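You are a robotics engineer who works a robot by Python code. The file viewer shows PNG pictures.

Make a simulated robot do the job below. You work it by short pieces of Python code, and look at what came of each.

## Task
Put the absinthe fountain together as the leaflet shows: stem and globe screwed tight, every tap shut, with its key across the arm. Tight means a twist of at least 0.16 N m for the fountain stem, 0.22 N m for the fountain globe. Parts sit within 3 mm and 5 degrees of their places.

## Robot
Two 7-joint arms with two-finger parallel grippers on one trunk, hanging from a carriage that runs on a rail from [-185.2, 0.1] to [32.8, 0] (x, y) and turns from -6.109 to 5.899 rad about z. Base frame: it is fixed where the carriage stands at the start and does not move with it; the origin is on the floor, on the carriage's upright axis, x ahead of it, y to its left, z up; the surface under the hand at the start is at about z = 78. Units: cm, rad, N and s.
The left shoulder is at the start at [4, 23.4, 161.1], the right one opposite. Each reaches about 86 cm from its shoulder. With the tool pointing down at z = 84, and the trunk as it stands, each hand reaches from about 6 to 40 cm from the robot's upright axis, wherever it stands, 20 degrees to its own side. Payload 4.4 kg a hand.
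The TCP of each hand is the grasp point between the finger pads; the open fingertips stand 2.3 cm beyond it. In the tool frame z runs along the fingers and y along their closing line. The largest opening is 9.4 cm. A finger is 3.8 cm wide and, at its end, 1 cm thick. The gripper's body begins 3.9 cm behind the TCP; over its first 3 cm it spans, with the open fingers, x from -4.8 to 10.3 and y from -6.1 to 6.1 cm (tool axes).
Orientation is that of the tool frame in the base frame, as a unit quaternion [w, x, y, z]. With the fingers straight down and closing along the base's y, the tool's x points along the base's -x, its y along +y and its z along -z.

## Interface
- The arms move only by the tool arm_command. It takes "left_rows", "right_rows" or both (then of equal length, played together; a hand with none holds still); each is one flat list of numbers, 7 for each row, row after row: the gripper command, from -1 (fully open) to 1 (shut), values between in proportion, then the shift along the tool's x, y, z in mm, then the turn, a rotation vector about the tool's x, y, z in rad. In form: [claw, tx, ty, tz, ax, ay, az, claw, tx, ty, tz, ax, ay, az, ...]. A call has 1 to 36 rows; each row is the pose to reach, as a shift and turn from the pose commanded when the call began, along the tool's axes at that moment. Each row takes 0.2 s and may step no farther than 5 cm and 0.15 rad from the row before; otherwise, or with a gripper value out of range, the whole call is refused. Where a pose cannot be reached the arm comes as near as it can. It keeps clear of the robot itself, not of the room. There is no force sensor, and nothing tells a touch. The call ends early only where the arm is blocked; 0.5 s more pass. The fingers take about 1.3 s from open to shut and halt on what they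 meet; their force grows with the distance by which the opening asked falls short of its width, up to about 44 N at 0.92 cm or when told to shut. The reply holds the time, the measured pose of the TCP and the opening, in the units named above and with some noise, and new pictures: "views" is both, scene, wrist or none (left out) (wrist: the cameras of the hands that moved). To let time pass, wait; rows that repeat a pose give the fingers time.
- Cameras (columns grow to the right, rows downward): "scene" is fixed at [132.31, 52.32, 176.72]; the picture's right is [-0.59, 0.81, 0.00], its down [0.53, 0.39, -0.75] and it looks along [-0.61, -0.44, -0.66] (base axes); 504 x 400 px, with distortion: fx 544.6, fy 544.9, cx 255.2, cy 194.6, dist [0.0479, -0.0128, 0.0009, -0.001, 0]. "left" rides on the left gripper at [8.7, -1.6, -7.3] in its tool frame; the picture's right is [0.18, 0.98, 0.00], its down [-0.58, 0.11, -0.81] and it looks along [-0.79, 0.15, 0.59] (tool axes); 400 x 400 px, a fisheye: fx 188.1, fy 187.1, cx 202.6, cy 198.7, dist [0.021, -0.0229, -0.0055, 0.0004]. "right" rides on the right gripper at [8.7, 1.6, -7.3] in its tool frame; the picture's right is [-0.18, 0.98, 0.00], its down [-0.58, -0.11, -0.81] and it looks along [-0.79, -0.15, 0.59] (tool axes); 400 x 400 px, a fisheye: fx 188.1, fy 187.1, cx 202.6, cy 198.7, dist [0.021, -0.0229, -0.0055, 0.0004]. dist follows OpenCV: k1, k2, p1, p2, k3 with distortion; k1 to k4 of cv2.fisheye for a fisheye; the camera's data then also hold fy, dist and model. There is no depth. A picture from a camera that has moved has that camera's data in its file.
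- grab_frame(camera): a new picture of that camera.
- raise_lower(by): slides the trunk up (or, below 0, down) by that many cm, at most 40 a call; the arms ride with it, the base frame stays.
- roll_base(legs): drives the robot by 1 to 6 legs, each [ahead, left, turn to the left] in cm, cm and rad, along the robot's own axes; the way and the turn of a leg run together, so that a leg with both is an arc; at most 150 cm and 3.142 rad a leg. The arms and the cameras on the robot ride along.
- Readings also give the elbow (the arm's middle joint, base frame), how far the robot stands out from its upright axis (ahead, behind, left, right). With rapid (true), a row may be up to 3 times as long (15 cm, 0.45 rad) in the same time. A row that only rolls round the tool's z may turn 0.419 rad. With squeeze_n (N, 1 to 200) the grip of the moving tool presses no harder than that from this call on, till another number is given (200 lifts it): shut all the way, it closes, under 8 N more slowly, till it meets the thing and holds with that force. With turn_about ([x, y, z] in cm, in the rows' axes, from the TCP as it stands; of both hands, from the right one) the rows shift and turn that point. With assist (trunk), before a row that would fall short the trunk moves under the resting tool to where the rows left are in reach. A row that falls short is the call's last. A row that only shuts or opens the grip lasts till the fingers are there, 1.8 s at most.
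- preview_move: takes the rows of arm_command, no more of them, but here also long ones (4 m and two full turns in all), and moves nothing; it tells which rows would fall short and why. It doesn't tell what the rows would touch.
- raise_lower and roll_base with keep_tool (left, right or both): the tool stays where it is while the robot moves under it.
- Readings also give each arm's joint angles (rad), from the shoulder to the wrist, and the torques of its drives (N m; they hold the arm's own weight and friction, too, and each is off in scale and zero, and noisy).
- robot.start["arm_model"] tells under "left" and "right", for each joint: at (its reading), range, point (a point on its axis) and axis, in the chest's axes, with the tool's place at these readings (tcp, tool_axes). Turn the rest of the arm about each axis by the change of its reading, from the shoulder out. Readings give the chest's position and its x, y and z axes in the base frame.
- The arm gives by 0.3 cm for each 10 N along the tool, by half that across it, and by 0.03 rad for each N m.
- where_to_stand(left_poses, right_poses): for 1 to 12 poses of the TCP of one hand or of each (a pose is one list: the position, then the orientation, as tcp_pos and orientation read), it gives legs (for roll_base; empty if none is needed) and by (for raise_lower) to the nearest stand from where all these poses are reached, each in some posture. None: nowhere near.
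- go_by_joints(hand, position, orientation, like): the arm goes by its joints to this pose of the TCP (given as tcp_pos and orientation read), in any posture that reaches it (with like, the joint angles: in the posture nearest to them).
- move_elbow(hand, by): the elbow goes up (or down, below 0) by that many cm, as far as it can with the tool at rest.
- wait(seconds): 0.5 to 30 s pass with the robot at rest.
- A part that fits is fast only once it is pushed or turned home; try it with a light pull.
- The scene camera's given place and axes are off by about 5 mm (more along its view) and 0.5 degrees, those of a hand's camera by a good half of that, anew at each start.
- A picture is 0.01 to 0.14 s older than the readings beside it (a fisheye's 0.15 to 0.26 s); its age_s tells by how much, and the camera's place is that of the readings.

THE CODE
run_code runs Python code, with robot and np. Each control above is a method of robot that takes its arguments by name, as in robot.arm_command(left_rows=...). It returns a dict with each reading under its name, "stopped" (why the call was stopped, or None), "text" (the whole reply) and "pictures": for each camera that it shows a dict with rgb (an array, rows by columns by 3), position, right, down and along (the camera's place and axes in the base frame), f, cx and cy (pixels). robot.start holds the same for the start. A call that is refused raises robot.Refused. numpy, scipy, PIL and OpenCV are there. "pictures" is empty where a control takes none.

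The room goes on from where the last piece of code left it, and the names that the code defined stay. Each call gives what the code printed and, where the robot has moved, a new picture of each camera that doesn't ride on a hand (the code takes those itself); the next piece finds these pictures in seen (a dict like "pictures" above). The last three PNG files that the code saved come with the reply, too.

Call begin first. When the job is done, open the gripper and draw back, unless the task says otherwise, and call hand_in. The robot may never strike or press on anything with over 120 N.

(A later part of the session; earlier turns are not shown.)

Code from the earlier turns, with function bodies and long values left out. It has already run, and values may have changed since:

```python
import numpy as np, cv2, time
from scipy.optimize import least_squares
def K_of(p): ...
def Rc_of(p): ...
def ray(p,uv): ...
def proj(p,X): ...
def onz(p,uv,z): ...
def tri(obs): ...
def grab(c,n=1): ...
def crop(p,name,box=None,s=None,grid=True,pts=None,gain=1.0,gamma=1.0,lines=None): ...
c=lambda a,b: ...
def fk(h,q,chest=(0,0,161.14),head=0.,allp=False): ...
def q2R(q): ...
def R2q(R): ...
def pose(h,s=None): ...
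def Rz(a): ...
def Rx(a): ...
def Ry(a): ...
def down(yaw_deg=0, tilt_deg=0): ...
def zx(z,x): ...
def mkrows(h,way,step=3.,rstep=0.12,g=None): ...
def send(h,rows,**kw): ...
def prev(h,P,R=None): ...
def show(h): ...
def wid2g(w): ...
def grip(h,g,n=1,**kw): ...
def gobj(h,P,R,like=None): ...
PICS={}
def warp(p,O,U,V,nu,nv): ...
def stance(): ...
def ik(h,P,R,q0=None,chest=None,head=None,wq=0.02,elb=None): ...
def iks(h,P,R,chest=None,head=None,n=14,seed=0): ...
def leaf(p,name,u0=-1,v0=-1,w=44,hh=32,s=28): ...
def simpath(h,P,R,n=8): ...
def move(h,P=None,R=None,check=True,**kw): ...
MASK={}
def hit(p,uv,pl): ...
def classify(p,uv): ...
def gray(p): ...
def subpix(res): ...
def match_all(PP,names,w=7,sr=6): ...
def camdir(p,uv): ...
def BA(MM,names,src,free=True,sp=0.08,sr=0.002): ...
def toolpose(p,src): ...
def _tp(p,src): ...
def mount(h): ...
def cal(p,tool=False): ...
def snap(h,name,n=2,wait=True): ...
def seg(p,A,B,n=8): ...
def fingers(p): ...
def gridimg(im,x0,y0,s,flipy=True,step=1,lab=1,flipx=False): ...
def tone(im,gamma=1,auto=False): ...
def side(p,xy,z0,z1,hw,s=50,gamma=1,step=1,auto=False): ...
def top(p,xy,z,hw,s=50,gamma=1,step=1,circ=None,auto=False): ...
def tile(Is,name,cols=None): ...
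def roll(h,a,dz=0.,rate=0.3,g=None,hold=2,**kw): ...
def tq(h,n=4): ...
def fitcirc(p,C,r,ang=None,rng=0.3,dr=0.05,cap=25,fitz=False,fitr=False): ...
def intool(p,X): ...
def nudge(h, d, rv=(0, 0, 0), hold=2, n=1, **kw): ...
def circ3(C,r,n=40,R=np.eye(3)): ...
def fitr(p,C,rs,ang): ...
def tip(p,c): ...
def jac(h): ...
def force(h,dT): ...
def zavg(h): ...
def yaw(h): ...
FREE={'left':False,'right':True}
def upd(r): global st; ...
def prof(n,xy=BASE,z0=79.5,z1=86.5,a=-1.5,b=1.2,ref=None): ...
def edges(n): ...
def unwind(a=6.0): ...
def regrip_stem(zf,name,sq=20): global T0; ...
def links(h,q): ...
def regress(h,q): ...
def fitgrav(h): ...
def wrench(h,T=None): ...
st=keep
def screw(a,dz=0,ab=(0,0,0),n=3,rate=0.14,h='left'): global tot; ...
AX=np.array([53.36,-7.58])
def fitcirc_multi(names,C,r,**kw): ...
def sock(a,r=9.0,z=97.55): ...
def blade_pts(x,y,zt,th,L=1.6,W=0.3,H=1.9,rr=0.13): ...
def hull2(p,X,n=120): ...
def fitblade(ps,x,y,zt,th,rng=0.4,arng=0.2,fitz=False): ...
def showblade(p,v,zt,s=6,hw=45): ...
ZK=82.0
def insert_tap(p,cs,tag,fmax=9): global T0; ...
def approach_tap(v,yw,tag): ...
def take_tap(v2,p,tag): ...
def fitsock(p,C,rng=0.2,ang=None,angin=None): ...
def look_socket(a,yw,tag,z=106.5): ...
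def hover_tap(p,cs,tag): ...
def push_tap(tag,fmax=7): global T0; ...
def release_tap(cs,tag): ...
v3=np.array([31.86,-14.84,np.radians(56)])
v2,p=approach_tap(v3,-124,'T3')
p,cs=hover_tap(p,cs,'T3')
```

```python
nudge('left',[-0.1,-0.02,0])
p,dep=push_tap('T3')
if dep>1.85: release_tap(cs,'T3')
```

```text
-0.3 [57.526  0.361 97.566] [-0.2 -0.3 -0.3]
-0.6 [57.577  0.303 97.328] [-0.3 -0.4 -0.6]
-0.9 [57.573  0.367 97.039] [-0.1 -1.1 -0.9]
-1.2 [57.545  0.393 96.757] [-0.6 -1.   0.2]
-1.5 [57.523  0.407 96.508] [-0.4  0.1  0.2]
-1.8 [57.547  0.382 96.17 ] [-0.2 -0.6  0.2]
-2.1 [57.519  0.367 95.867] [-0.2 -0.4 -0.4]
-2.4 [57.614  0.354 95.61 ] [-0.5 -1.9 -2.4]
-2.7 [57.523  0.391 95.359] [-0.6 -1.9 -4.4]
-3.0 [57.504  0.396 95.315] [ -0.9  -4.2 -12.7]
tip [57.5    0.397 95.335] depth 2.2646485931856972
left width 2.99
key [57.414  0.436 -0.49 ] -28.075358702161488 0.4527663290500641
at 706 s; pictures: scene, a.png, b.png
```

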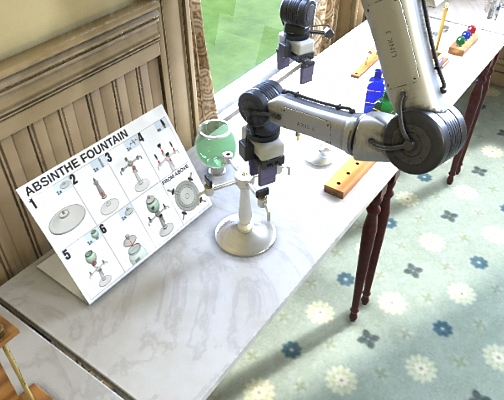

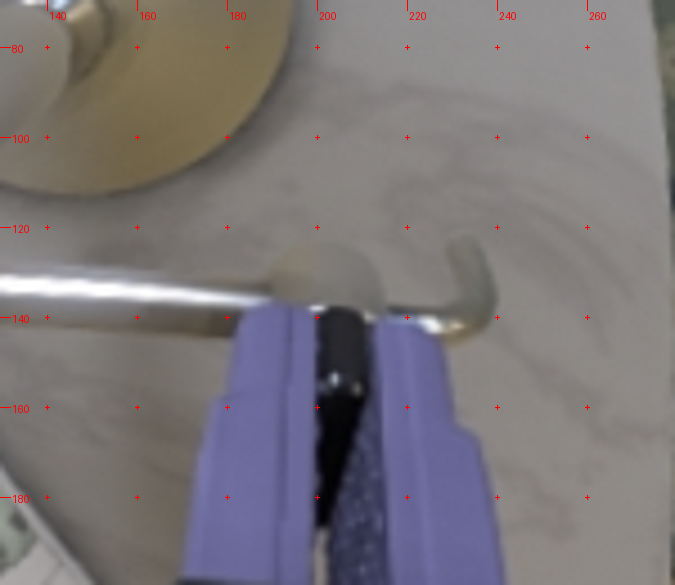

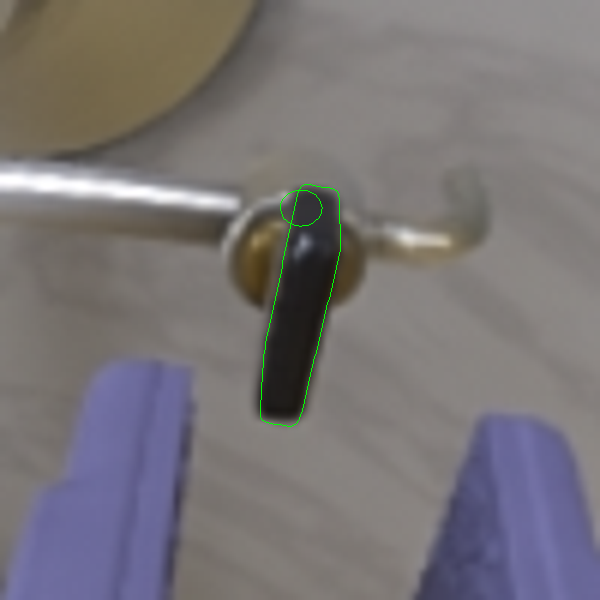

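```python
move('left',[56,-2,108],down(-60,0),fix=False,quiet=True)
move('right',[14,-22,111],down(-20,0),fix=False)
hd=stance()[1]; dx=-17
r=upd(robot.roll_base(legs=[[dx*np.cos(hd),-dx*np.sin(hd),0]])); print(r['text'])
for P,R in [([9.9,-19.1,104],down(-173,0)),([9.9,-19.1,83],down(-173,0)),([9.9,-19.1,83],down(7,0))]: print(simpath('left',np.array(P,float),R)[-1])
```

```text
right P [ 13.99 -21.92 111.07] z [-0.006  0.001 -1.   ] x [-0.939  0.344  0.006] w 9.39 q [-0.731, 0.89, -0.567, 2.412, 0.134, -1.342, 0.44] elb [-16.82, -24.22, 137.64] t7 -0.08
   err 0.11 0.007 out [27.1, 18.2, 53.0, 59.4]
time: 710.6
left_tcp_pos: [38.77, -2.08, 108.09]
left_orientation: [0.002, 0.498, 0.867, 0.0]
left_gripper_width: 2.99
left_joint angles: [-0.251, 0.667, -0.777, 2.22, 0.251, -1.555, 0.794]
left_joint torques: [0.87, 4.64, 1.08, 6.76, 0.05, 0.03, -0.04]
left_elbow: [46.63, 29.47, 127.71]
right_tcp_pos: [-3.35, -21.99, 111.12]
right_orientation: [-0.003, 0.175, 0.985, 0.0]
right_gripper_width: 9.39
right_joint angles: [-0.731, 0.89, -0.569, 2.412, 0.133, -1.342, 0.44]
right_joint torques: [-4.25, 7.55, 0.95, 7.18, -0.03, -0.01, -0.07]
right_elbow: [-34.29, -24.19, 137.74]
trunk travel left (down, up): [-71.8, 5.2]
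robot x, y, heading: [12.71, 0.04, -0.886]
stands out: [27.1, 18.2, 53.0, 59.4]
chest position: [12.63, -0.08, 158.1]
chest axes: [[0.6323, -0.7747, -0.0001], [0.7747, 0.6323, -0.0001], [0.0001, 0.0, 1.0]]
(array([ 0.284, -0.049, -1.626,  1.567,  0.286, -1.599, -0.497]), 6.215326845698421e-06, array([ 35.957,   0.553, 122.285]))
(array([ 0.151, -0.381, -1.57 ,  0.383,  0.216, -0.766, -0.718]), 0.4790135948838216, array([ 23.459,  -2.934, 124.885]))
(array([ 0.151, -0.381, -1.57 ,  0.383,  0.215, -0.766,  2.423]), 0.4875314597258221, array([ 23.461,  -2.937, 124.886]))
at 711 s; pictures: scene
```

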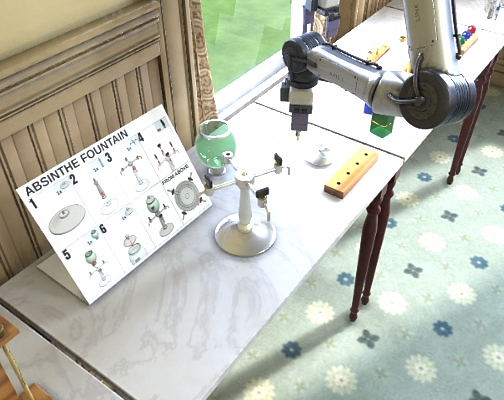

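```python
move('right',[-8,-28,114],down(-35,0),fix=False)
move('left',[20,-14,108],down(-150,0),fix=False)
upd(robot.raise_lower(by=-9))
move('left',[10,-19.1,89],down(-173,0),fix=False); p=snap('left','T4',3); tq('left',1)
v4,s_=fitblade([p],9.9,-19.1,ZK,np.radians(7),rng=.52,arng=.2); print(v4,np.degrees(v4[2]),s_)
v2,p=approach_tap(v4,np.degrees(v4[2])-180,'T4')
```

```text
right P [ -7.72 -28.31 113.92] z [-0.006  0.002 -1.   ] x [-0.819  0.574  0.006] w 9.39 q [-0.939, 1.115, -0.26, 2.443, 0.339, -1.175, 0.696] elb [-36.66, -29.42, 145.53] t7 -0.14
   err 0.43 0.006 out [27.1, 15.5, 53.0, 65.0]
left P [ 19.87 -14.12 108.12] z [ 0.002 -0.001 -1.   ] x [0.866 0.5   0.001] w 2.99 q [0.222, 0.237, -1.463, 1.951, 0.246, -1.735, -0.23] elb [43.0, 8.81, 122.31] t7 -0.04
   err 0.21 0.003 out [27.1, 15.5, 35.3, 64.9]
left P [  9.95 -19.43  88.94] z [-0.002 -0.002 -1.   ] x [ 0.993  0.12  -0.002] w 2.99 q [0.262, -0.079, -1.642, 1.346, 0.267, -1.407, -0.534] elb [34.23, 0.46, 113.13] t7 0.0
   err 0.34 0.004 out [27.1, 15.5, 29.6, 64.9]
[  9.888 -19.272   0.117] 6.705815373756773 0.4584897756576538
at 86: [  9.808 -19.373   0.119] 6.844760513539737 0.4740605652332306 [0.108 0.101 4.037]
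[  9.711 -19.356   0.101] 5.781341426365963 0.53 [-0.02   0.214  0.84 ] -173.1189827856843
[  9.745 -19.362   0.111] 6.340137507922095 0.54 [0.177 0.113 0.919] -173.1189827856843
at 726 s; pictures: scene, a.png
```

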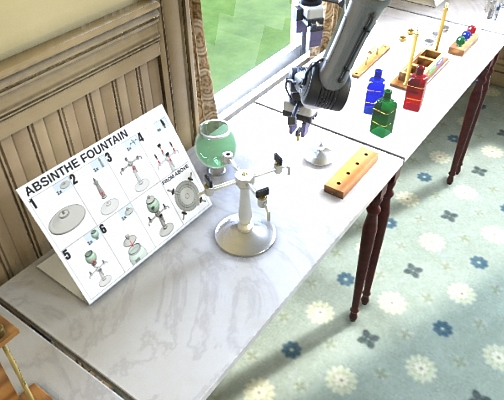

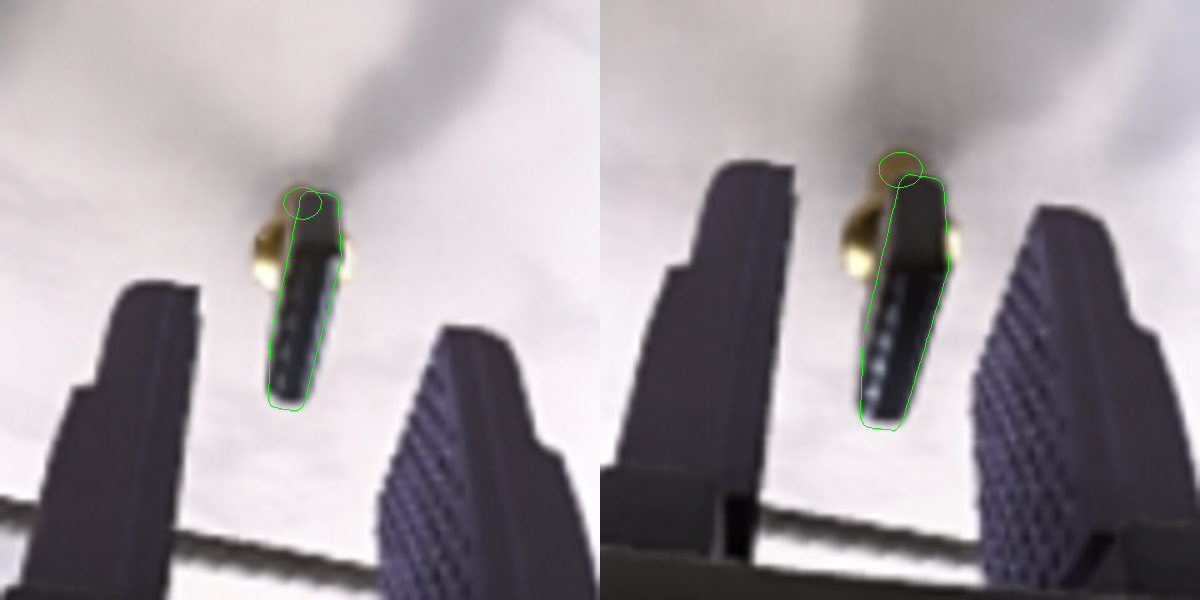

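```python
TIP=take_tap(v2,p,'T4')
move('left',[14,-17,101],down(-150,0),fix=False,quiet=True)
upd(robot.raise_lower(by=7))
move('left',[45,-15,108],down(-40,0),fix=False)
p,cs,ch=look_socket(-117.2,-27.2,'T4d')
p,cs=hover_tap(p,cs,'T4')
```

```text
left width 0.7
left width 0.68
tip in tool [0.177 0.04  5.139] 0.68
left P [ 45.11 -15.11 107.88] z [-0.003 -0.008 -1.   ] x [-0.765  0.645 -0.003] w 0.68 q [-0.068, 0.274, -0.471, 1.998, 0.22, -1.799, 0.738] elb [40.33, 17.0, 119.75] t7 -0.03
   err 0.2 0.008 out [37.5, 15.5, 39.4, 64.9]
socket [ 49.102 -15.602  97.6  ] 2.24 hub [53.298 -7.573 97.7  ] 1.16 r 9.059443992195288 ang -117.5924819938798 in tool [0.248 0.094 8.817] yaw -27.29527772855053
socket [ 49.259 -15.678  97.6  ] 2.06 tip [ 49.291 -15.656  98.639]
at 744 s; pictures: scene, b.png, a.png
```

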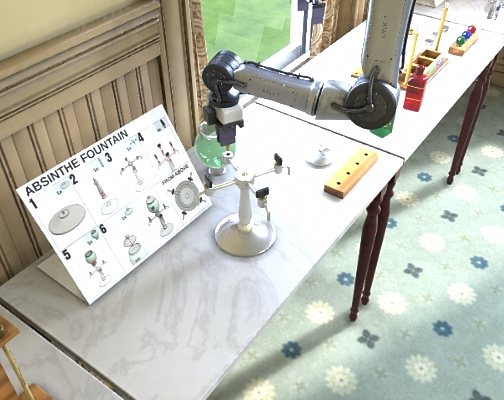

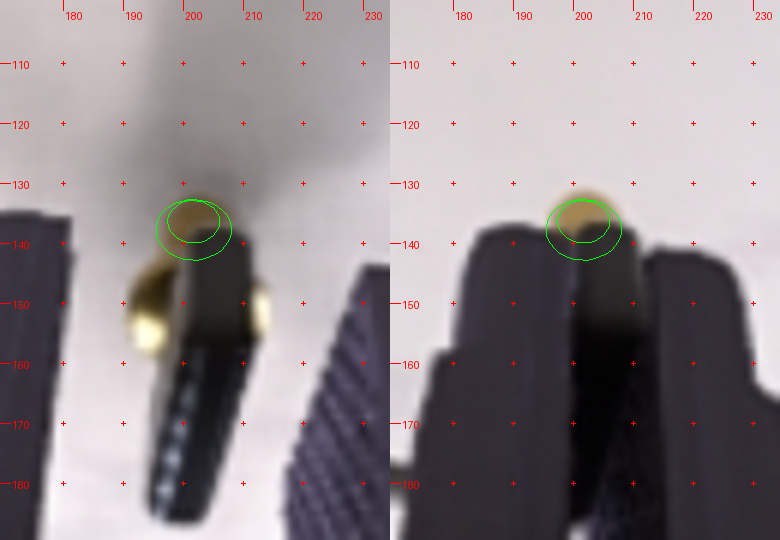

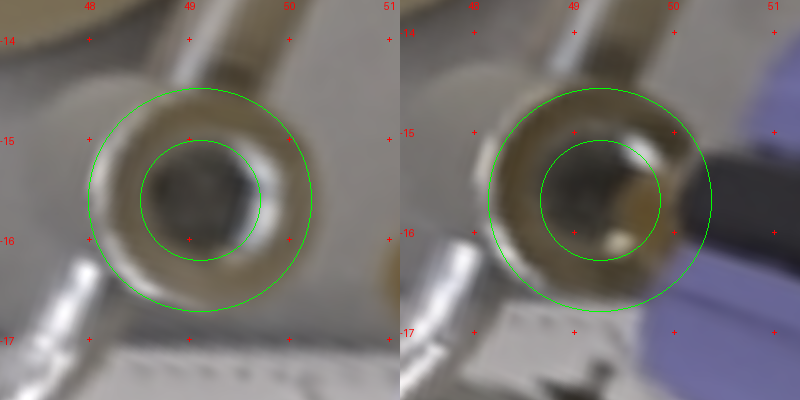

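```python
p,dep=push_tap('T4')
if dep>1.85: release_tap(cs,'T4')
```

```text
-0.3 [ 49.257 -15.764  97.598] [-0.1  0.3  0.1]
-0.6 [ 49.266 -15.754  97.354] [-0.5  0.   0.2]
-0.9 [ 49.314 -15.746  97.022] [-0.5 -0.9 -0.5]
-1.2 [ 49.356 -15.711  96.826] [-0.2  0.3 -0.2]
-1.5 [ 49.382 -15.704  96.536] [ 0.   0.4 -0.4]
-1.8 [ 49.335 -15.766  96.14 ] [-0.1 -0.3 -0.3]
-2.1 [ 49.259 -15.677  95.876] [ 0.1  0.3 -0.4]
-2.4 [ 49.352 -15.688  95.635] [-1.  -0.5 -2.7]
-2.7 [ 49.339 -15.657  95.41 ] [-1.4 -2.2 -3.9]
-3.0 [ 49.37  -15.711  95.383] [ -0.8  -2.2 -10. ]
tip [ 49.362 -15.702  95.411] depth 2.188671907717236
left width 2.98
key [ 49.253 -15.543  -0.466] -26.697609243060626 0.4391784071922302
at 762 s; pictures: scene, a.png, b.png
```

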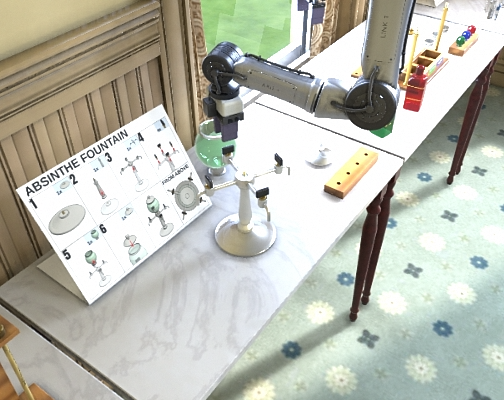

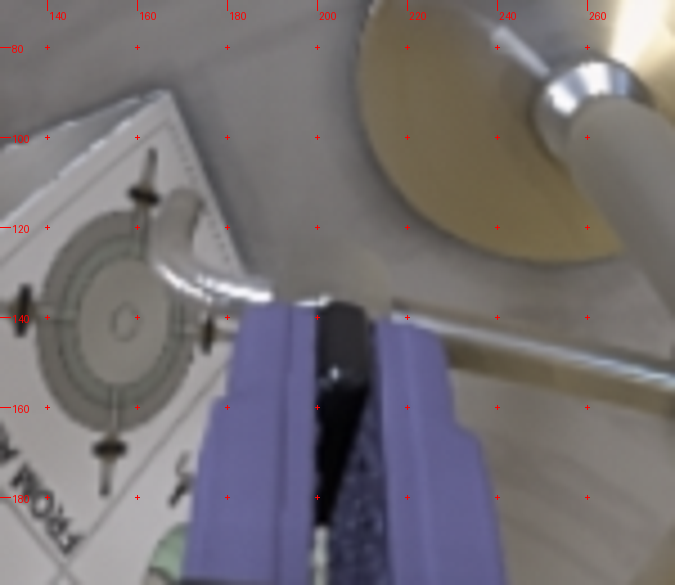

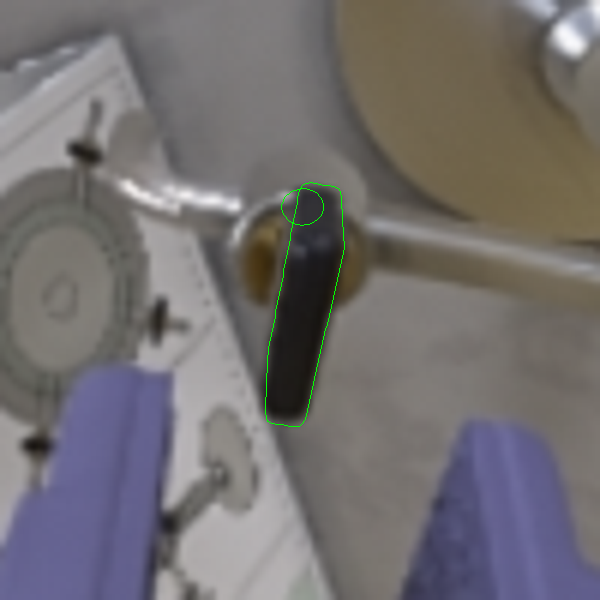

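```python
grip('left',-1)
def check_keys(p,a0,zk=100.0,hub=None):
    hub=AX if hub is None else hub; res=[]; Is=[]
    for k in range(4):
        a=a0+90*k; S=np.array([hub[0]+9*np.cos(np.radians(a)),hub[1]+9*np.sin(np.radians(a)),zk]); u=proj(p,S)
        if not(0<=u[0]<400 and 0<=u[1]<400) or MASK[p['hand']][int(u[1]),int(u[0])]==0: continue
        v,s_=fitblade([p],*S[:2],zk,np.radians(a+90),rng=.39,arng=.1); d=v[:2]-hub
        aa=np.degrees(np.arctan2(d[1],d[0])); print('  arm %.1f r %.2f key-off %.1f score %.2f'%(aa,np.hypot(*d),(np.degrees(v[2])-aa)%180-90,s_)); Is.append(showblade(p,v,zk,5,30))
    return Is
Is=[]
for n,yw in [('K1',-72),('K2',-162)]:
    R=down(yw,-12); P=np.r_[AX,120]-R@np.array([8.7,-1.6,-7.3])-Rz(np.radians(yw))@[2,0,0]
    move('left',P,R,fix=False); p=snap('left',n,4); tq('left',1)
    ch,_,sh=fitcirc(p,[*AX,97.7],2.11); print(ch,sh)
    Is+=check_keys(p,62.7,hub=ch[:2])
tile(Is,'a',4)
tile([top(cal(n),AX,99.5,13,s=24,step=2) for n in ['K1','K2']],'b')
```

```text
left width 9.39
left P [ 56.52 -11.81 111.27] z [-0.07   0.198 -0.978] x [-0.307  0.928  0.21 ] w 9.39 q [0.192, 0.599, -0.553, 1.887, 0.679, -1.904, 0.283] elb [54.16, 17.69, 125.33] t7 -0.08
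   err 0.24 0.008 out [46.1, 15.5, 51.5, 65.0]
[53.365 -7.447 97.7  ] 1.5182431936264038
  arm 62.7 r 9.05 key-off -0.0 score 0.47
  arm 152.7 r 8.96 key-off 0.8 score 0.48
  arm -27.2 r 9.05 key-off 0.9 score 0.41
left P [ 48.89 -10.61 111.12] z [ 0.199  0.064 -0.978] x [0.929 0.305 0.209] w 9.39 q [0.435, 0.789, -1.211, 2.138, 0.527, -1.689, -0.728] elb [60.17, 17.28, 130.71] t7 0.04
   err 0.23 0.003 out [37.6, 15.5, 55.5, 65.0]
[53.375 -7.477 97.7  ] 1.494928002357483
  arm -117.2 r 9.04 key-off 1.4 score 0.37
  arm -27.3 r 9.08 key-off 0.7 score 0.42
at 771 s; pictures: scene, a.png, b.png
```

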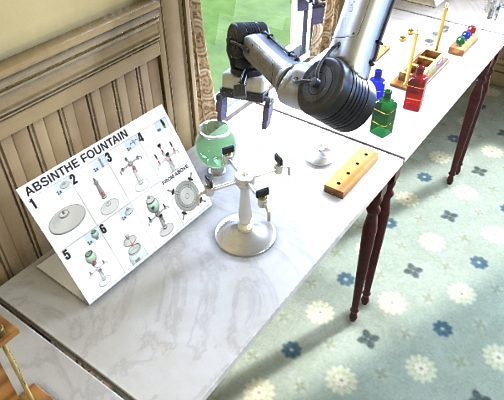

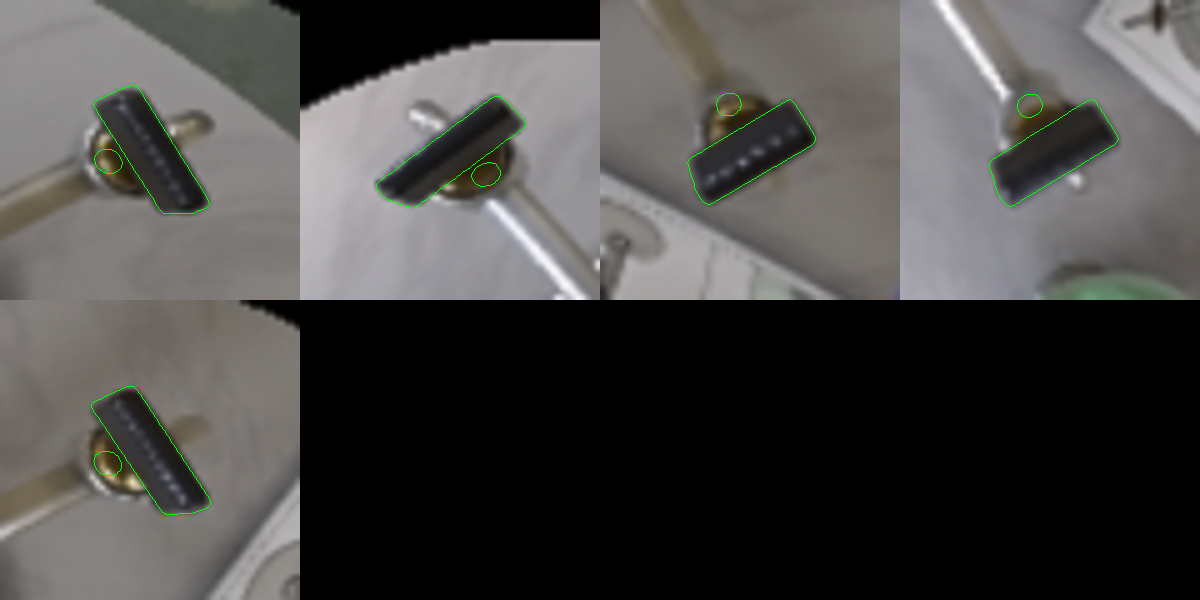

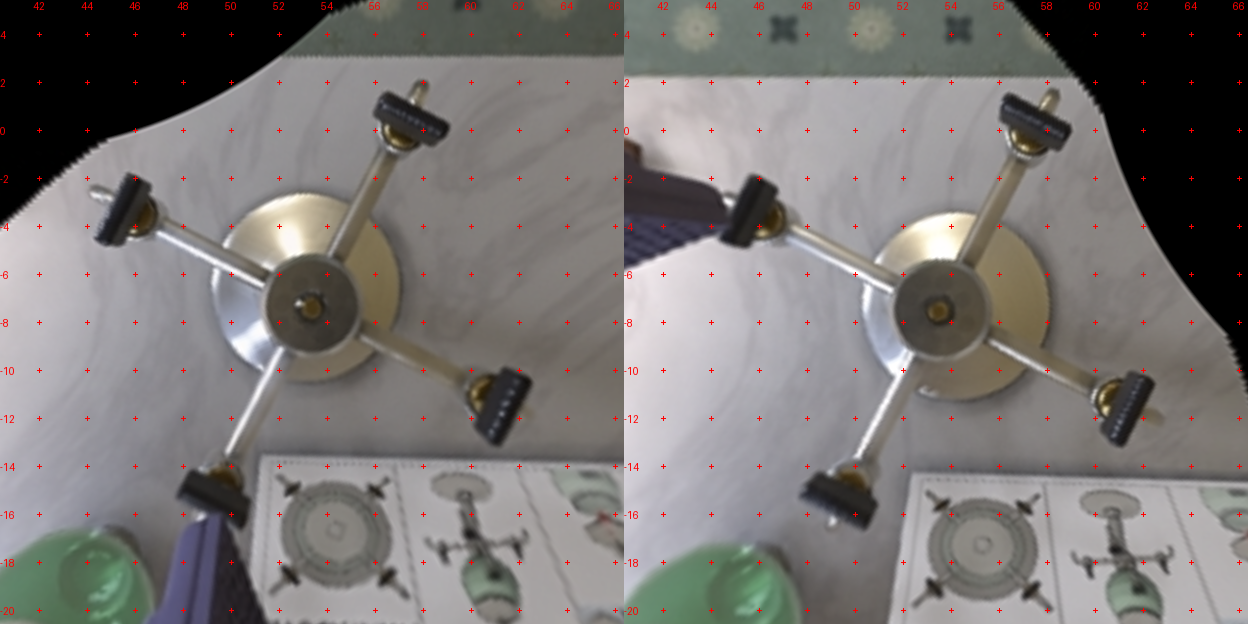

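```python
AX=np.array([53.37,-7.52])
move('left',[42,-18,108],down(-90,0),fix=False,quiet=True)
move('left',[37.5,-28,102],down(-100,0),fix=False); snap('left','G1',3); tq('left',1)
move('left',[37.5,-28,102],down(-10,0),fix=False); snap('left','G2',3); tq('left',1)
tile([crop(PICS[n],None,(100,30,300,220),s=3.2) for n in ['G1','G2']],'a')
```

```text
left P [ 37.54 -28.07 102.12] z [ 0.001 -0.007 -1.   ] x [ 0.173  0.985 -0.007] w 9.39 q [0.337, 0.185, -1.005, 1.531, 0.379, -1.557, 0.105] elb [45.45, 3.79, 121.47] t7 0.04
   err 0.14 0.007 out [43.4, 15.5, 35.4, 65.0]
left P [ 37.39 -27.89 101.99] z [-0.001  0.006 -1.   ] x [-0.984  0.179  0.003] w 9.39 q [0.094, -0.059, -0.581, 1.524, 0.003, -1.639, 1.29] elb [33.88, 4.44, 119.15] t7 -0.04
   err 0.16 0.009 out [42.8, 15.5, 29.8, 65.0]
at 781 s; pictures: scene, a.png
```

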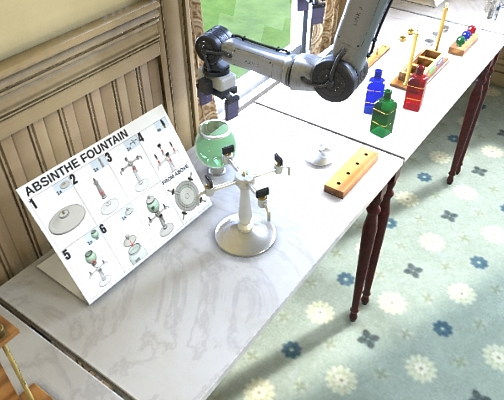

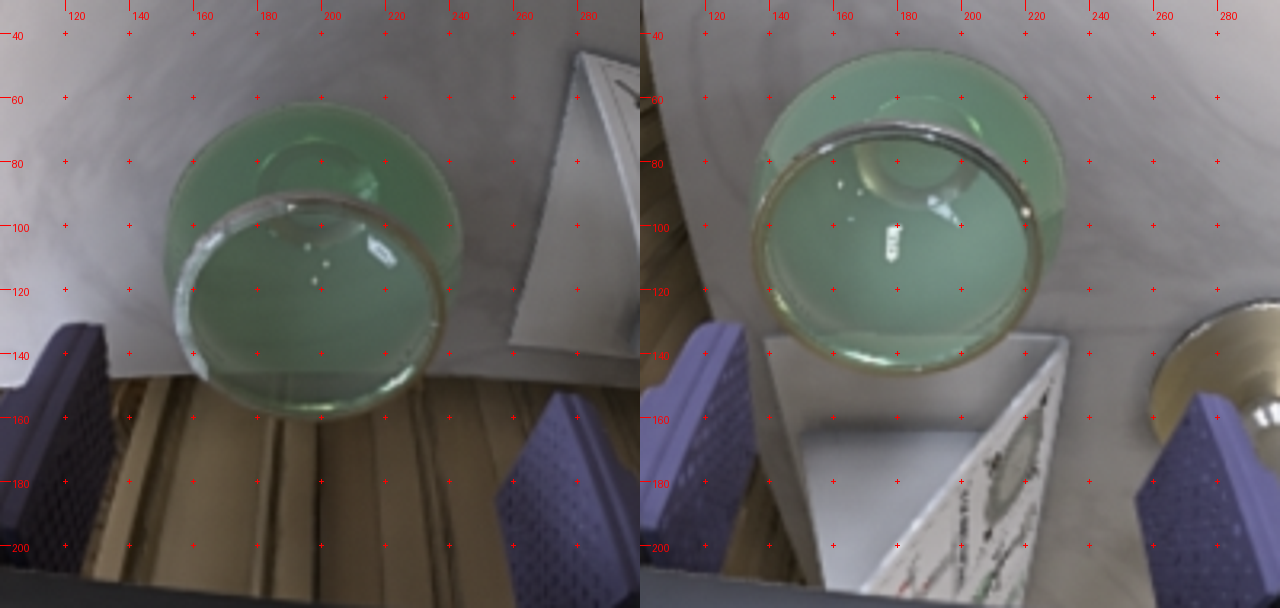

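```python
def ringfit(obs,x0):
    def f(x): return np.concatenate([np.linalg.norm((onz(p,np.array(uv),x[2])-x[:3])[:,:2],axis=1)-x[3] for p,uv in obs])
    s=least_squares(f,x0); return s.x,np.abs(s.fun).max()
g,e=ringfit([(cal('G1'),[(154,124),(196,89.5),(238.5,126),(196,161.2)]),(cal('G2'),[(135.3,106),(180,67.3),(225.3,108),(182,147)])],[36,-29,92,4]); print(g,e)
for n in ['G1','G2']: print(fitcirc(cal(n),g[:3],g[3],fitr=True))
move('left',[30,-22,103],down(-45,10),fix=False,quiet=True)
print(simpath('left',np.array([27,-20,92.]),down(-45,30))[-1])
move('left',[27,-20,92.],down(-45,30),fix=False); p=snap('left','G3',4); tq('left',1)
tile([side(p,g[:2],75,95,7,s=48),side(cal('L14'),g[:2],75,95,7,s=48)],'a')
```

```text
[ 36.916 -30.002  92.817   4.483] 0.09204766276343435
(array([ 36.946, -30.11 ,  92.817]), np.float64(4.477377262369306), np.float64(0.9447423219680786))
(array([ 36.992, -30.021,  92.817]), np.float64(4.476254622044575), np.float64(1.0903674364089966))
(array([-0.088,  0.093, -1.057,  1.394, -0.572, -1.111,  1.375]), 4.855088324130687e-06, array([ 32.68 ,  13.636, 118.666]))
left P [ 26.9  -19.8   92.12] z [ 0.35  -0.358 -0.865] x [-0.608  0.616 -0.501] w 9.39 q [-0.096, 0.098, -1.054, 1.408, -0.574, -1.114, 1.363] elb [32.66, 13.77, 118.5] t7 -0.04
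   err 0.25 0.008 out [27.7, 15.5, 32.1, 65.0]
at 785 s; pictures: scene, a.png
```

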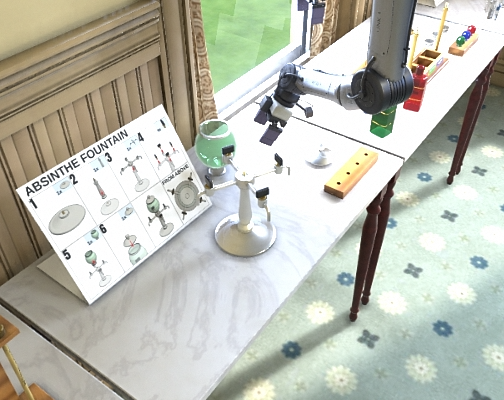

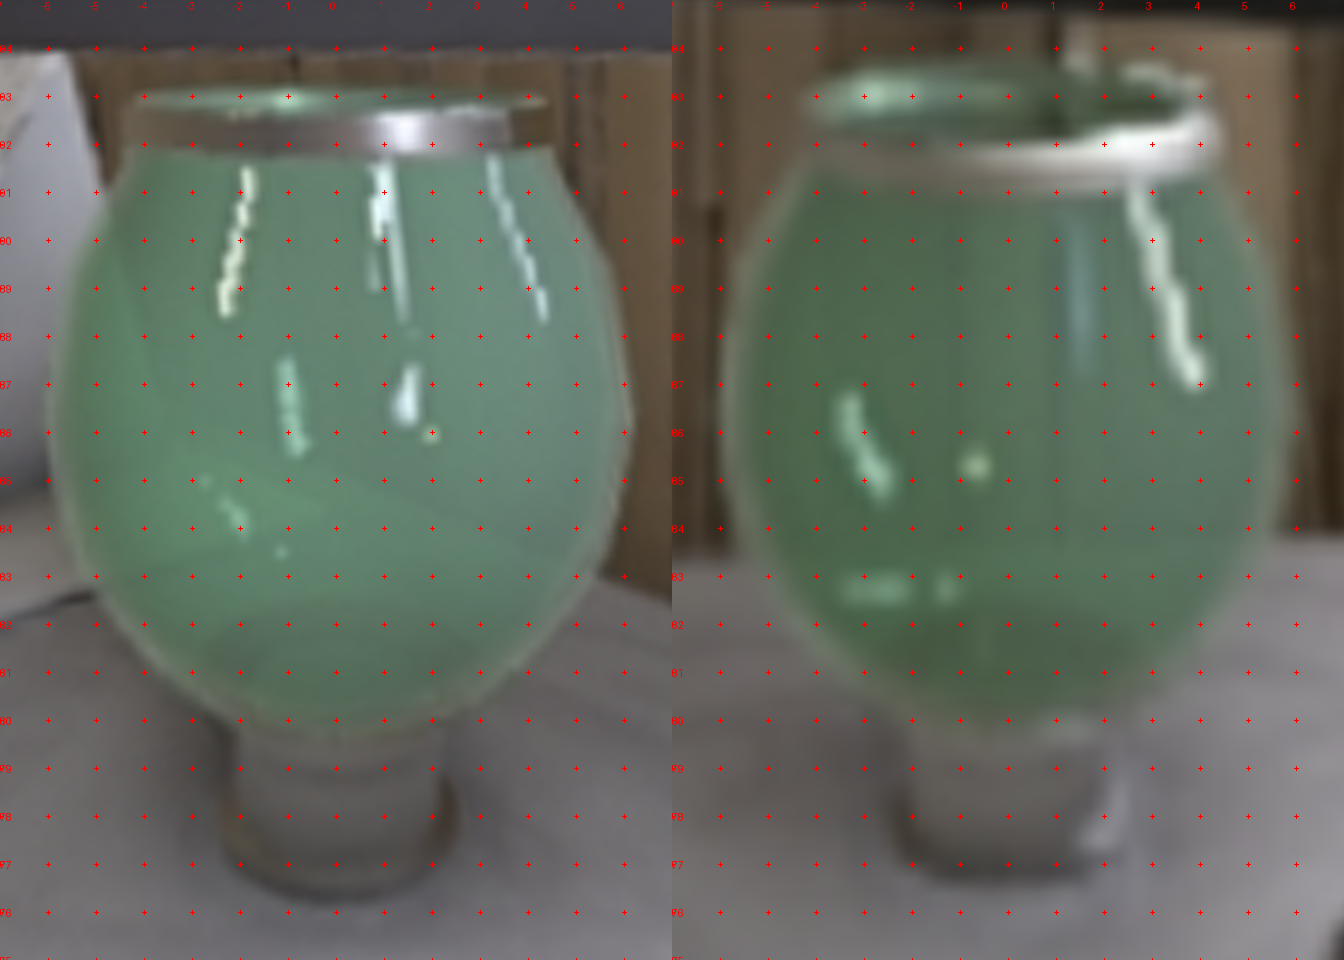

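```python
GL=np.array([36.95,-30.05]); hd=stance()[1]
for x0 in [12.6,22,30]:
  for cz in [163]:
    ch=np.array([x0,0,cz]); q=np.array([0.2,0.7,-0.6,1.9,0.7,-1.8,0.3]); print('x0',x0)
    qq,e,el=ik('left',np.r_[GL,94.4],down(-60,0),q,np.array([x0,0,156]),hd); print(' pick',qq,round(e,2),el)
    qq,e,el=ik('left',np.r_[AX,119],down(-60,0),q,ch,hd); print(' high',qq,round(e,2),el)
    q,e,el=ik('left',np.r_[AX,114.6],down(-60,0),q,ch,hd)
    for y in range(-60,101,20): q,e,el=ik('left',np.r_[AX,114.6],down(y,0),q,ch,hd)
    for y in range(100,-281,-20):
        q,e,el=ik('left',np.r_[AX,114.6],down(y,0),q,ch,hd)
        if y%100==0 or y==-260: print('  ',y,q,round(e,2),el)
```

```text
x0 12.6
 pick [ 0.323  0.047 -0.955  1.174  0.297 -1.339  0.694] 0.0 [ 41.292   0.645 120.988]
 high [-0.027  0.722 -0.495  2.14   0.609 -1.691  0.562] 0.0 [ 52.827  25.143 133.84 ]
   100 [-0.189 -0.103  0.182  2.026 -0.068 -1.82   2.416] 0.0 [ 28.2    12.726 125.773]
   0 [-0.172  0.433 -0.247  2.026  0.372 -1.725  1.285] 0.0 [ 43.095  23.44  128.666]
   -100 [ 0.056  0.799 -0.702  2.027  0.623 -1.501 -0.053] 0.0 [ 55.465  24.758 135.607]
   -200 [ 0.347  0.947 -1.11   2.026  0.725 -1.332 -1.587] 0.0 [ 61.589  22.528 140.766]
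   -260 [ 0.58   0.99  -1.409  2.026  0.768 -1.226 -2.514] 0.0 [ 64.51   20.283 143.924]
x0 22
 pick [ 0.357 -0.02  -1.215  1.165  0.337 -1.326  0.949] 0.0 [ 48.731  -1.508 121.343]
 high [-0.066  0.636 -0.675  2.271  0.444 -1.767  0.737] 0.0 [ 58.937  24.497 131.615]
   100 [-0.379 -0.223  0.033  2.151 -0.198 -1.754  2.48 ] 0.0 [ 29.629  14.764 127.886]
   0 [-0.272  0.36  -0.401  2.151  0.212 -1.749  1.417] 0.0 [ 47.736  24.562 128.042]
   -100 [ 0.045  0.726 -0.889  2.151  0.469 -1.574  0.156] 0.0 [ 62.608  23.732 133.485]
   -200 [ 0.406  0.852 -1.345  2.151  0.578 -1.413 -1.312] 0.0 [ 70.094  19.513 138.499]
   -260 [ 0.618  0.865 -1.602  2.151  0.615 -1.324 -2.227] 0.0 [ 72.915  16.548 141.202]
x0 30
 pick [ 0.234 -0.176 -1.148  1.087  0.145 -1.344  0.956] 0.0 [ 49.544  -1.696 120.909]
 high [-0.116  0.51  -0.825  2.322  0.256 -1.849  0.825] 0.0 [ 62.148  23.389 129.164]
   100 [-0.558 -0.346 -0.103  2.199 -0.348 -1.638  2.51 ] 0.0 [ 30.534  15.862 131.543]
   0 [-0.367  0.25  -0.527  2.199  0.019 -1.758  1.468] 0.0 [ 49.953  24.851 127.793]
   -100 [ 0.016  0.609 -1.031  2.199  0.314 -1.662  0.283] 0.0 [ 66.925  22.236 130.781]
   -200 [ 0.442  0.712 -1.531  2.199  0.468 -1.51  -1.098] 0.0 [ 76.082  15.529 135.562]
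   -260 [ 0.695  0.691 -1.825  2.199  0.528 -1.405 -1.952] 0.0 [ 79.444  10.512 138.838]
at 785 s; pictures: none, as the robot has not moved
```

```python
move('left',[30,-22,102],down(-55,5),fix=False,quiet=True)
RG=4.48; ZR=92.83
move('left',[*GL,97.5],down(-60,0)); p=snap('left','G4',3)
def fitrim(p,C,rng=0.3,**kw):
    yw=np.degrees(np.arctan2(-p['TP'][1][1,0],-p['TP'][1][0,0]))
    return fitcirc(p,C,RG,rng=rng,**kw)
c_,r_,s_=fitrim(p,[*GL,ZR]); print(c_,s_,intool(p,c_)); c2,_,s2=fitrim(p,c_,fitz=True); print(c2,intool(p,c2))
tile([top(p,c_[:2],ZR,5.5,s=60,circ=[RG]),crop(p,None,(80,60,320,230),s=2.8,lines=fingers(cal('G4',True)))],'a')
```

```text
left P [ 36.96 -29.95  97.49] z [ 0.     0.004 -1.   ] x [-0.502  0.865  0.004] w 9.39 q [0.278, 0.037, -0.86, 1.292, 0.234, -1.456, 0.649] elb [40.26, 1.34, 120.62] t7 0.02
   err 0.1 0.005 out [44.3, 15.5, 30.7, 65.0]
[ 37.01  -29.978  92.83 ] 1.4032307863235474 [0.007 0.055 4.716]
[ 37.01  -29.978  92.83 ] [0.006 0.055 4.716]
at 790 s; pictures: scene, a.png
```

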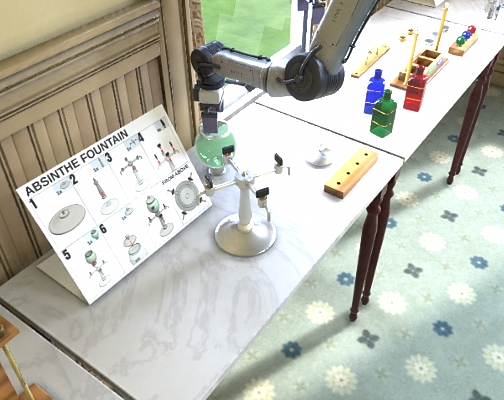

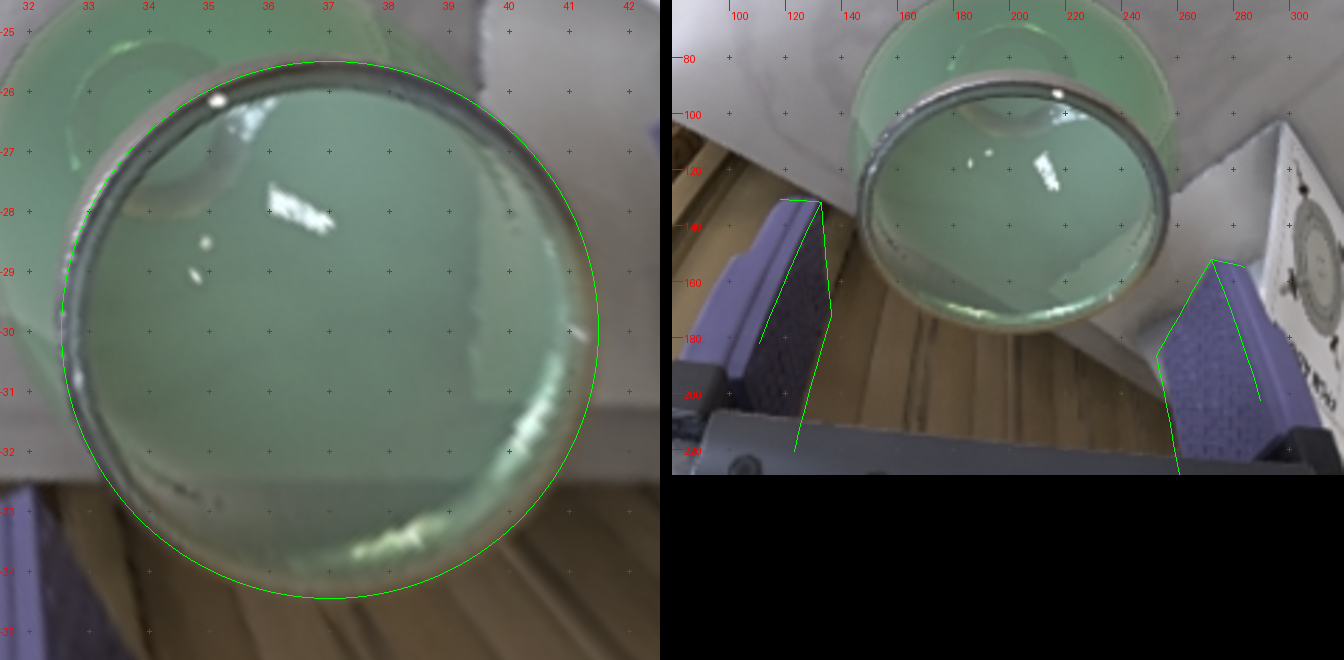

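```python
def center_rim(C,zt,tag,tol=0.06,maxit=5,p=None):
    # bring the rim's centre to (0,YO,zt) of the tool
    p=p or snap('left',tag,2)
    for it in range(maxit):
        c_,r_,s_=fitrim(p,C,rng=0.24 if it else 0.4); e=intool(p,c_)-[0,0.04,zt]; print('  rim',c_,round(s_,2),'off',e); C=c_
        assert s_>0.8
        if abs(e[1])<tol and abs(e[0])<0.1 and abs(e[2])<0.13: break
        if it==maxit-1: break
        nudge('left',pose('left')[1]@e*(1 if abs(e[2])>.5 else 0.75),n=2 if abs(e[2])>.5 else 1); p=snap('left',tag,2)
    return p,c_,e
def sink_rim(C,zt,tag):
    T=tq('left',2); z0=None
    p=cal(tag); d=intool(p,C)[2]-zt; n=int(np.ceil(d/0.4))
    for i in range(n):
        nudge('left',[0,0,-d/n]); F=force('left',tq('left',1)-T)
        if np.linalg.norm(F[:3])>4: print('touch',i,F,zavg('left')); break
    p=snap('left',tag+'s',3); c_,r_,s_=fitrim(p,C,rng=0.2); print('  rim',c_,round(s_,2),'in tool',intool(p,c_),'F',F[:3]); return p,c_
p,c_,e=center_rim(c_,2.75,'G5',p=p)
assert abs(e[1])<0.1
p,c_=sink_rim(c_,1.55,'G5')
crop(p,'a',(80,80,320,230),s=4.5,lines=[proj(p,circ3(c_,RG))])
```

```text
rim [ 37.01  -29.978  92.83 ] 1.4 off [0.007 0.015 1.966]
  rim [ 37.058 -30.09   92.83 ] 1.46 off [-0.026 -0.069  0.195]
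  rim [ 37.068 -30.047  92.83 ] 1.54 off [0.099 0.023 0.028]
  rim [ 37.031 -29.982  92.83 ] 1.48 in tool [-0.153  0.121  1.373] F [ 0.085 -0.44  -0.195]
at 799 s; pictures: scene, a.png
```

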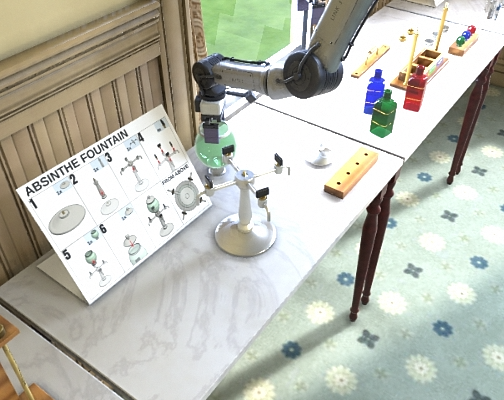

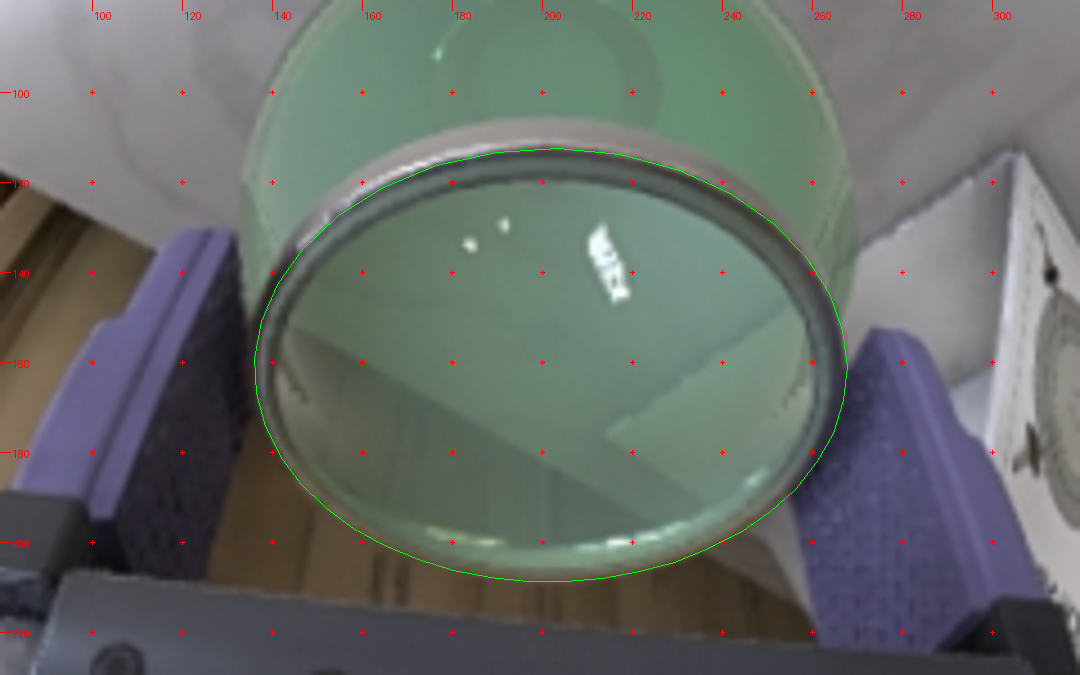

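```python
def rim_tool(tag,g=(0,0.04,1.5)):
    pt=cal(tag,True); c1,_,_=fitcirc(pt,g,RG,rng=.24); c2,_,s=fitcirc(pt,c1,RG,rng=.04,fitz=True); return c2,s
print(rim_tool('G5s'),rim_tool('G5',(0,0,2.8)))
for it in range(3):
    c2,s_=rim_tool('G5s'); e=c2-[0,0.04,1.5]; print(c2,s_)
    if np.abs(e).max()<0.08: break
    nudge('left',pose('left')[1]@e*0.8); p=snap('left','G5s',3)
T0=tq('left',3); FREE['left']=False
grip('left',1,squeeze_n=6); upd(robot.wait(seconds=1)); print(st['left_gripper_width'])
grip('left',1,squeeze_n=25); p=snap('left','G6',3); print(rim_tool('G6'),force('left',tq('left',2)-T0),p['TP'][0],p['TP'][1][:,2])
crop(p,'a',(80,40,320,230),s=4.5)
```

```text
(array([-0.214,  0.099,  1.506]), np.float64(1.5335981845855713)) (array([0.082, 0.058, 2.811]), np.float64(1.5665009021759033))
[-0.214  0.099  1.506] 1.5335981845855713
[0.074 0.053 1.483] 1.5073912143707275
left width 8.9
8.9
left width 8.89
(array([0.056, 0.076, 1.513]), np.float64(1.486853837966919)) [ 0.109 -0.119 -0.001 -0.077  0.094  0.014] [ 37.05  -30.168  94.142] [-0.003  0.    -1.   ]
at 806 s; pictures: scene, a.png
```

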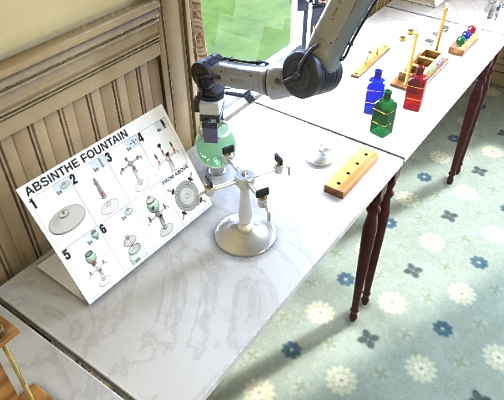

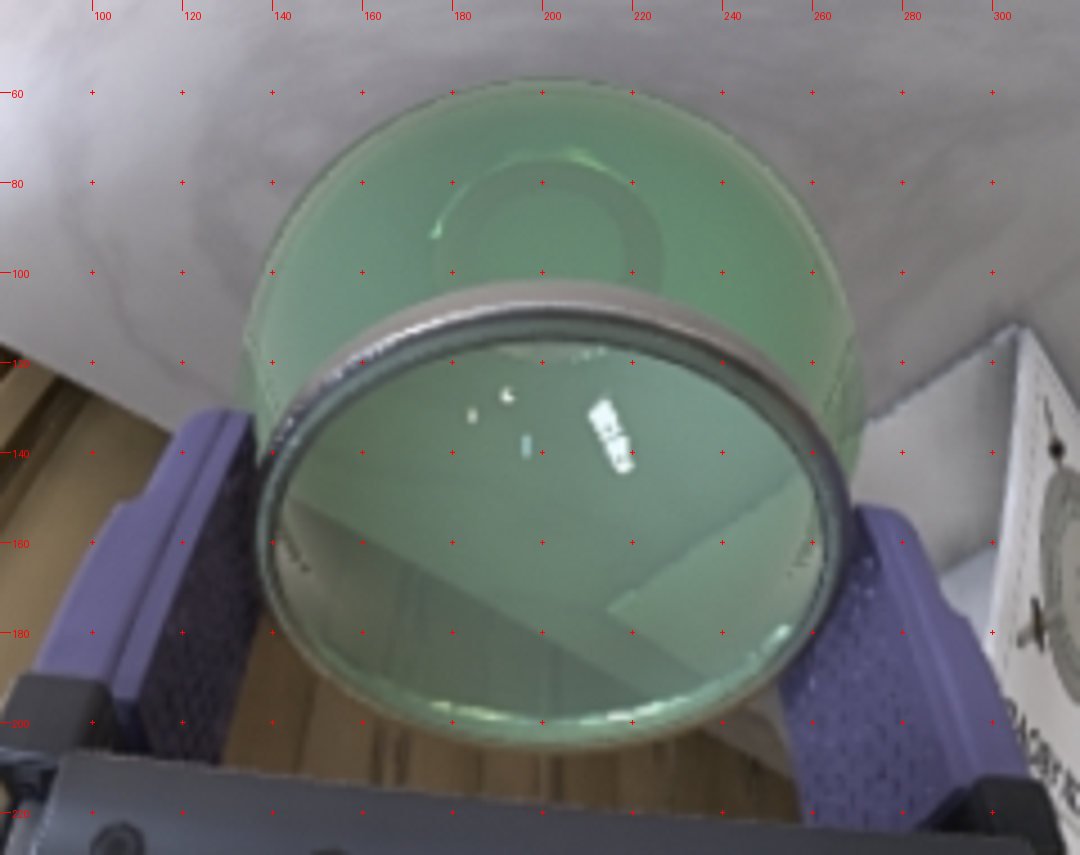

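```python
grip('left',1,squeeze_n=30)
nudge('left',[0,0,1.0],n=4); T=tq('left',4); p=snap('left','G7',3); print(rim_tool('G7'),force('left',T-T0),st['left_gripper_width'])
upd(robot.wait(seconds=5)); p=snap('left','G8',3); print(rim_tool('G8'),st['left_gripper_width'])
tile([crop(PICS[n],None,(120,40,290,220),s=3.5) for n in ['G6','G8']],'a')
```

```text
left width 8.86
(array([0.059, 0.074, 1.51 ]), np.float64(1.4876480102539062)) [ 0.265  0.101  4.604 -0.037  0.054 -0.006] 8.86
(array([0.059, 0.075, 1.509]), np.float64(1.4415005445480347)) 8.86
at 816 s; pictures: scene, a.png
```

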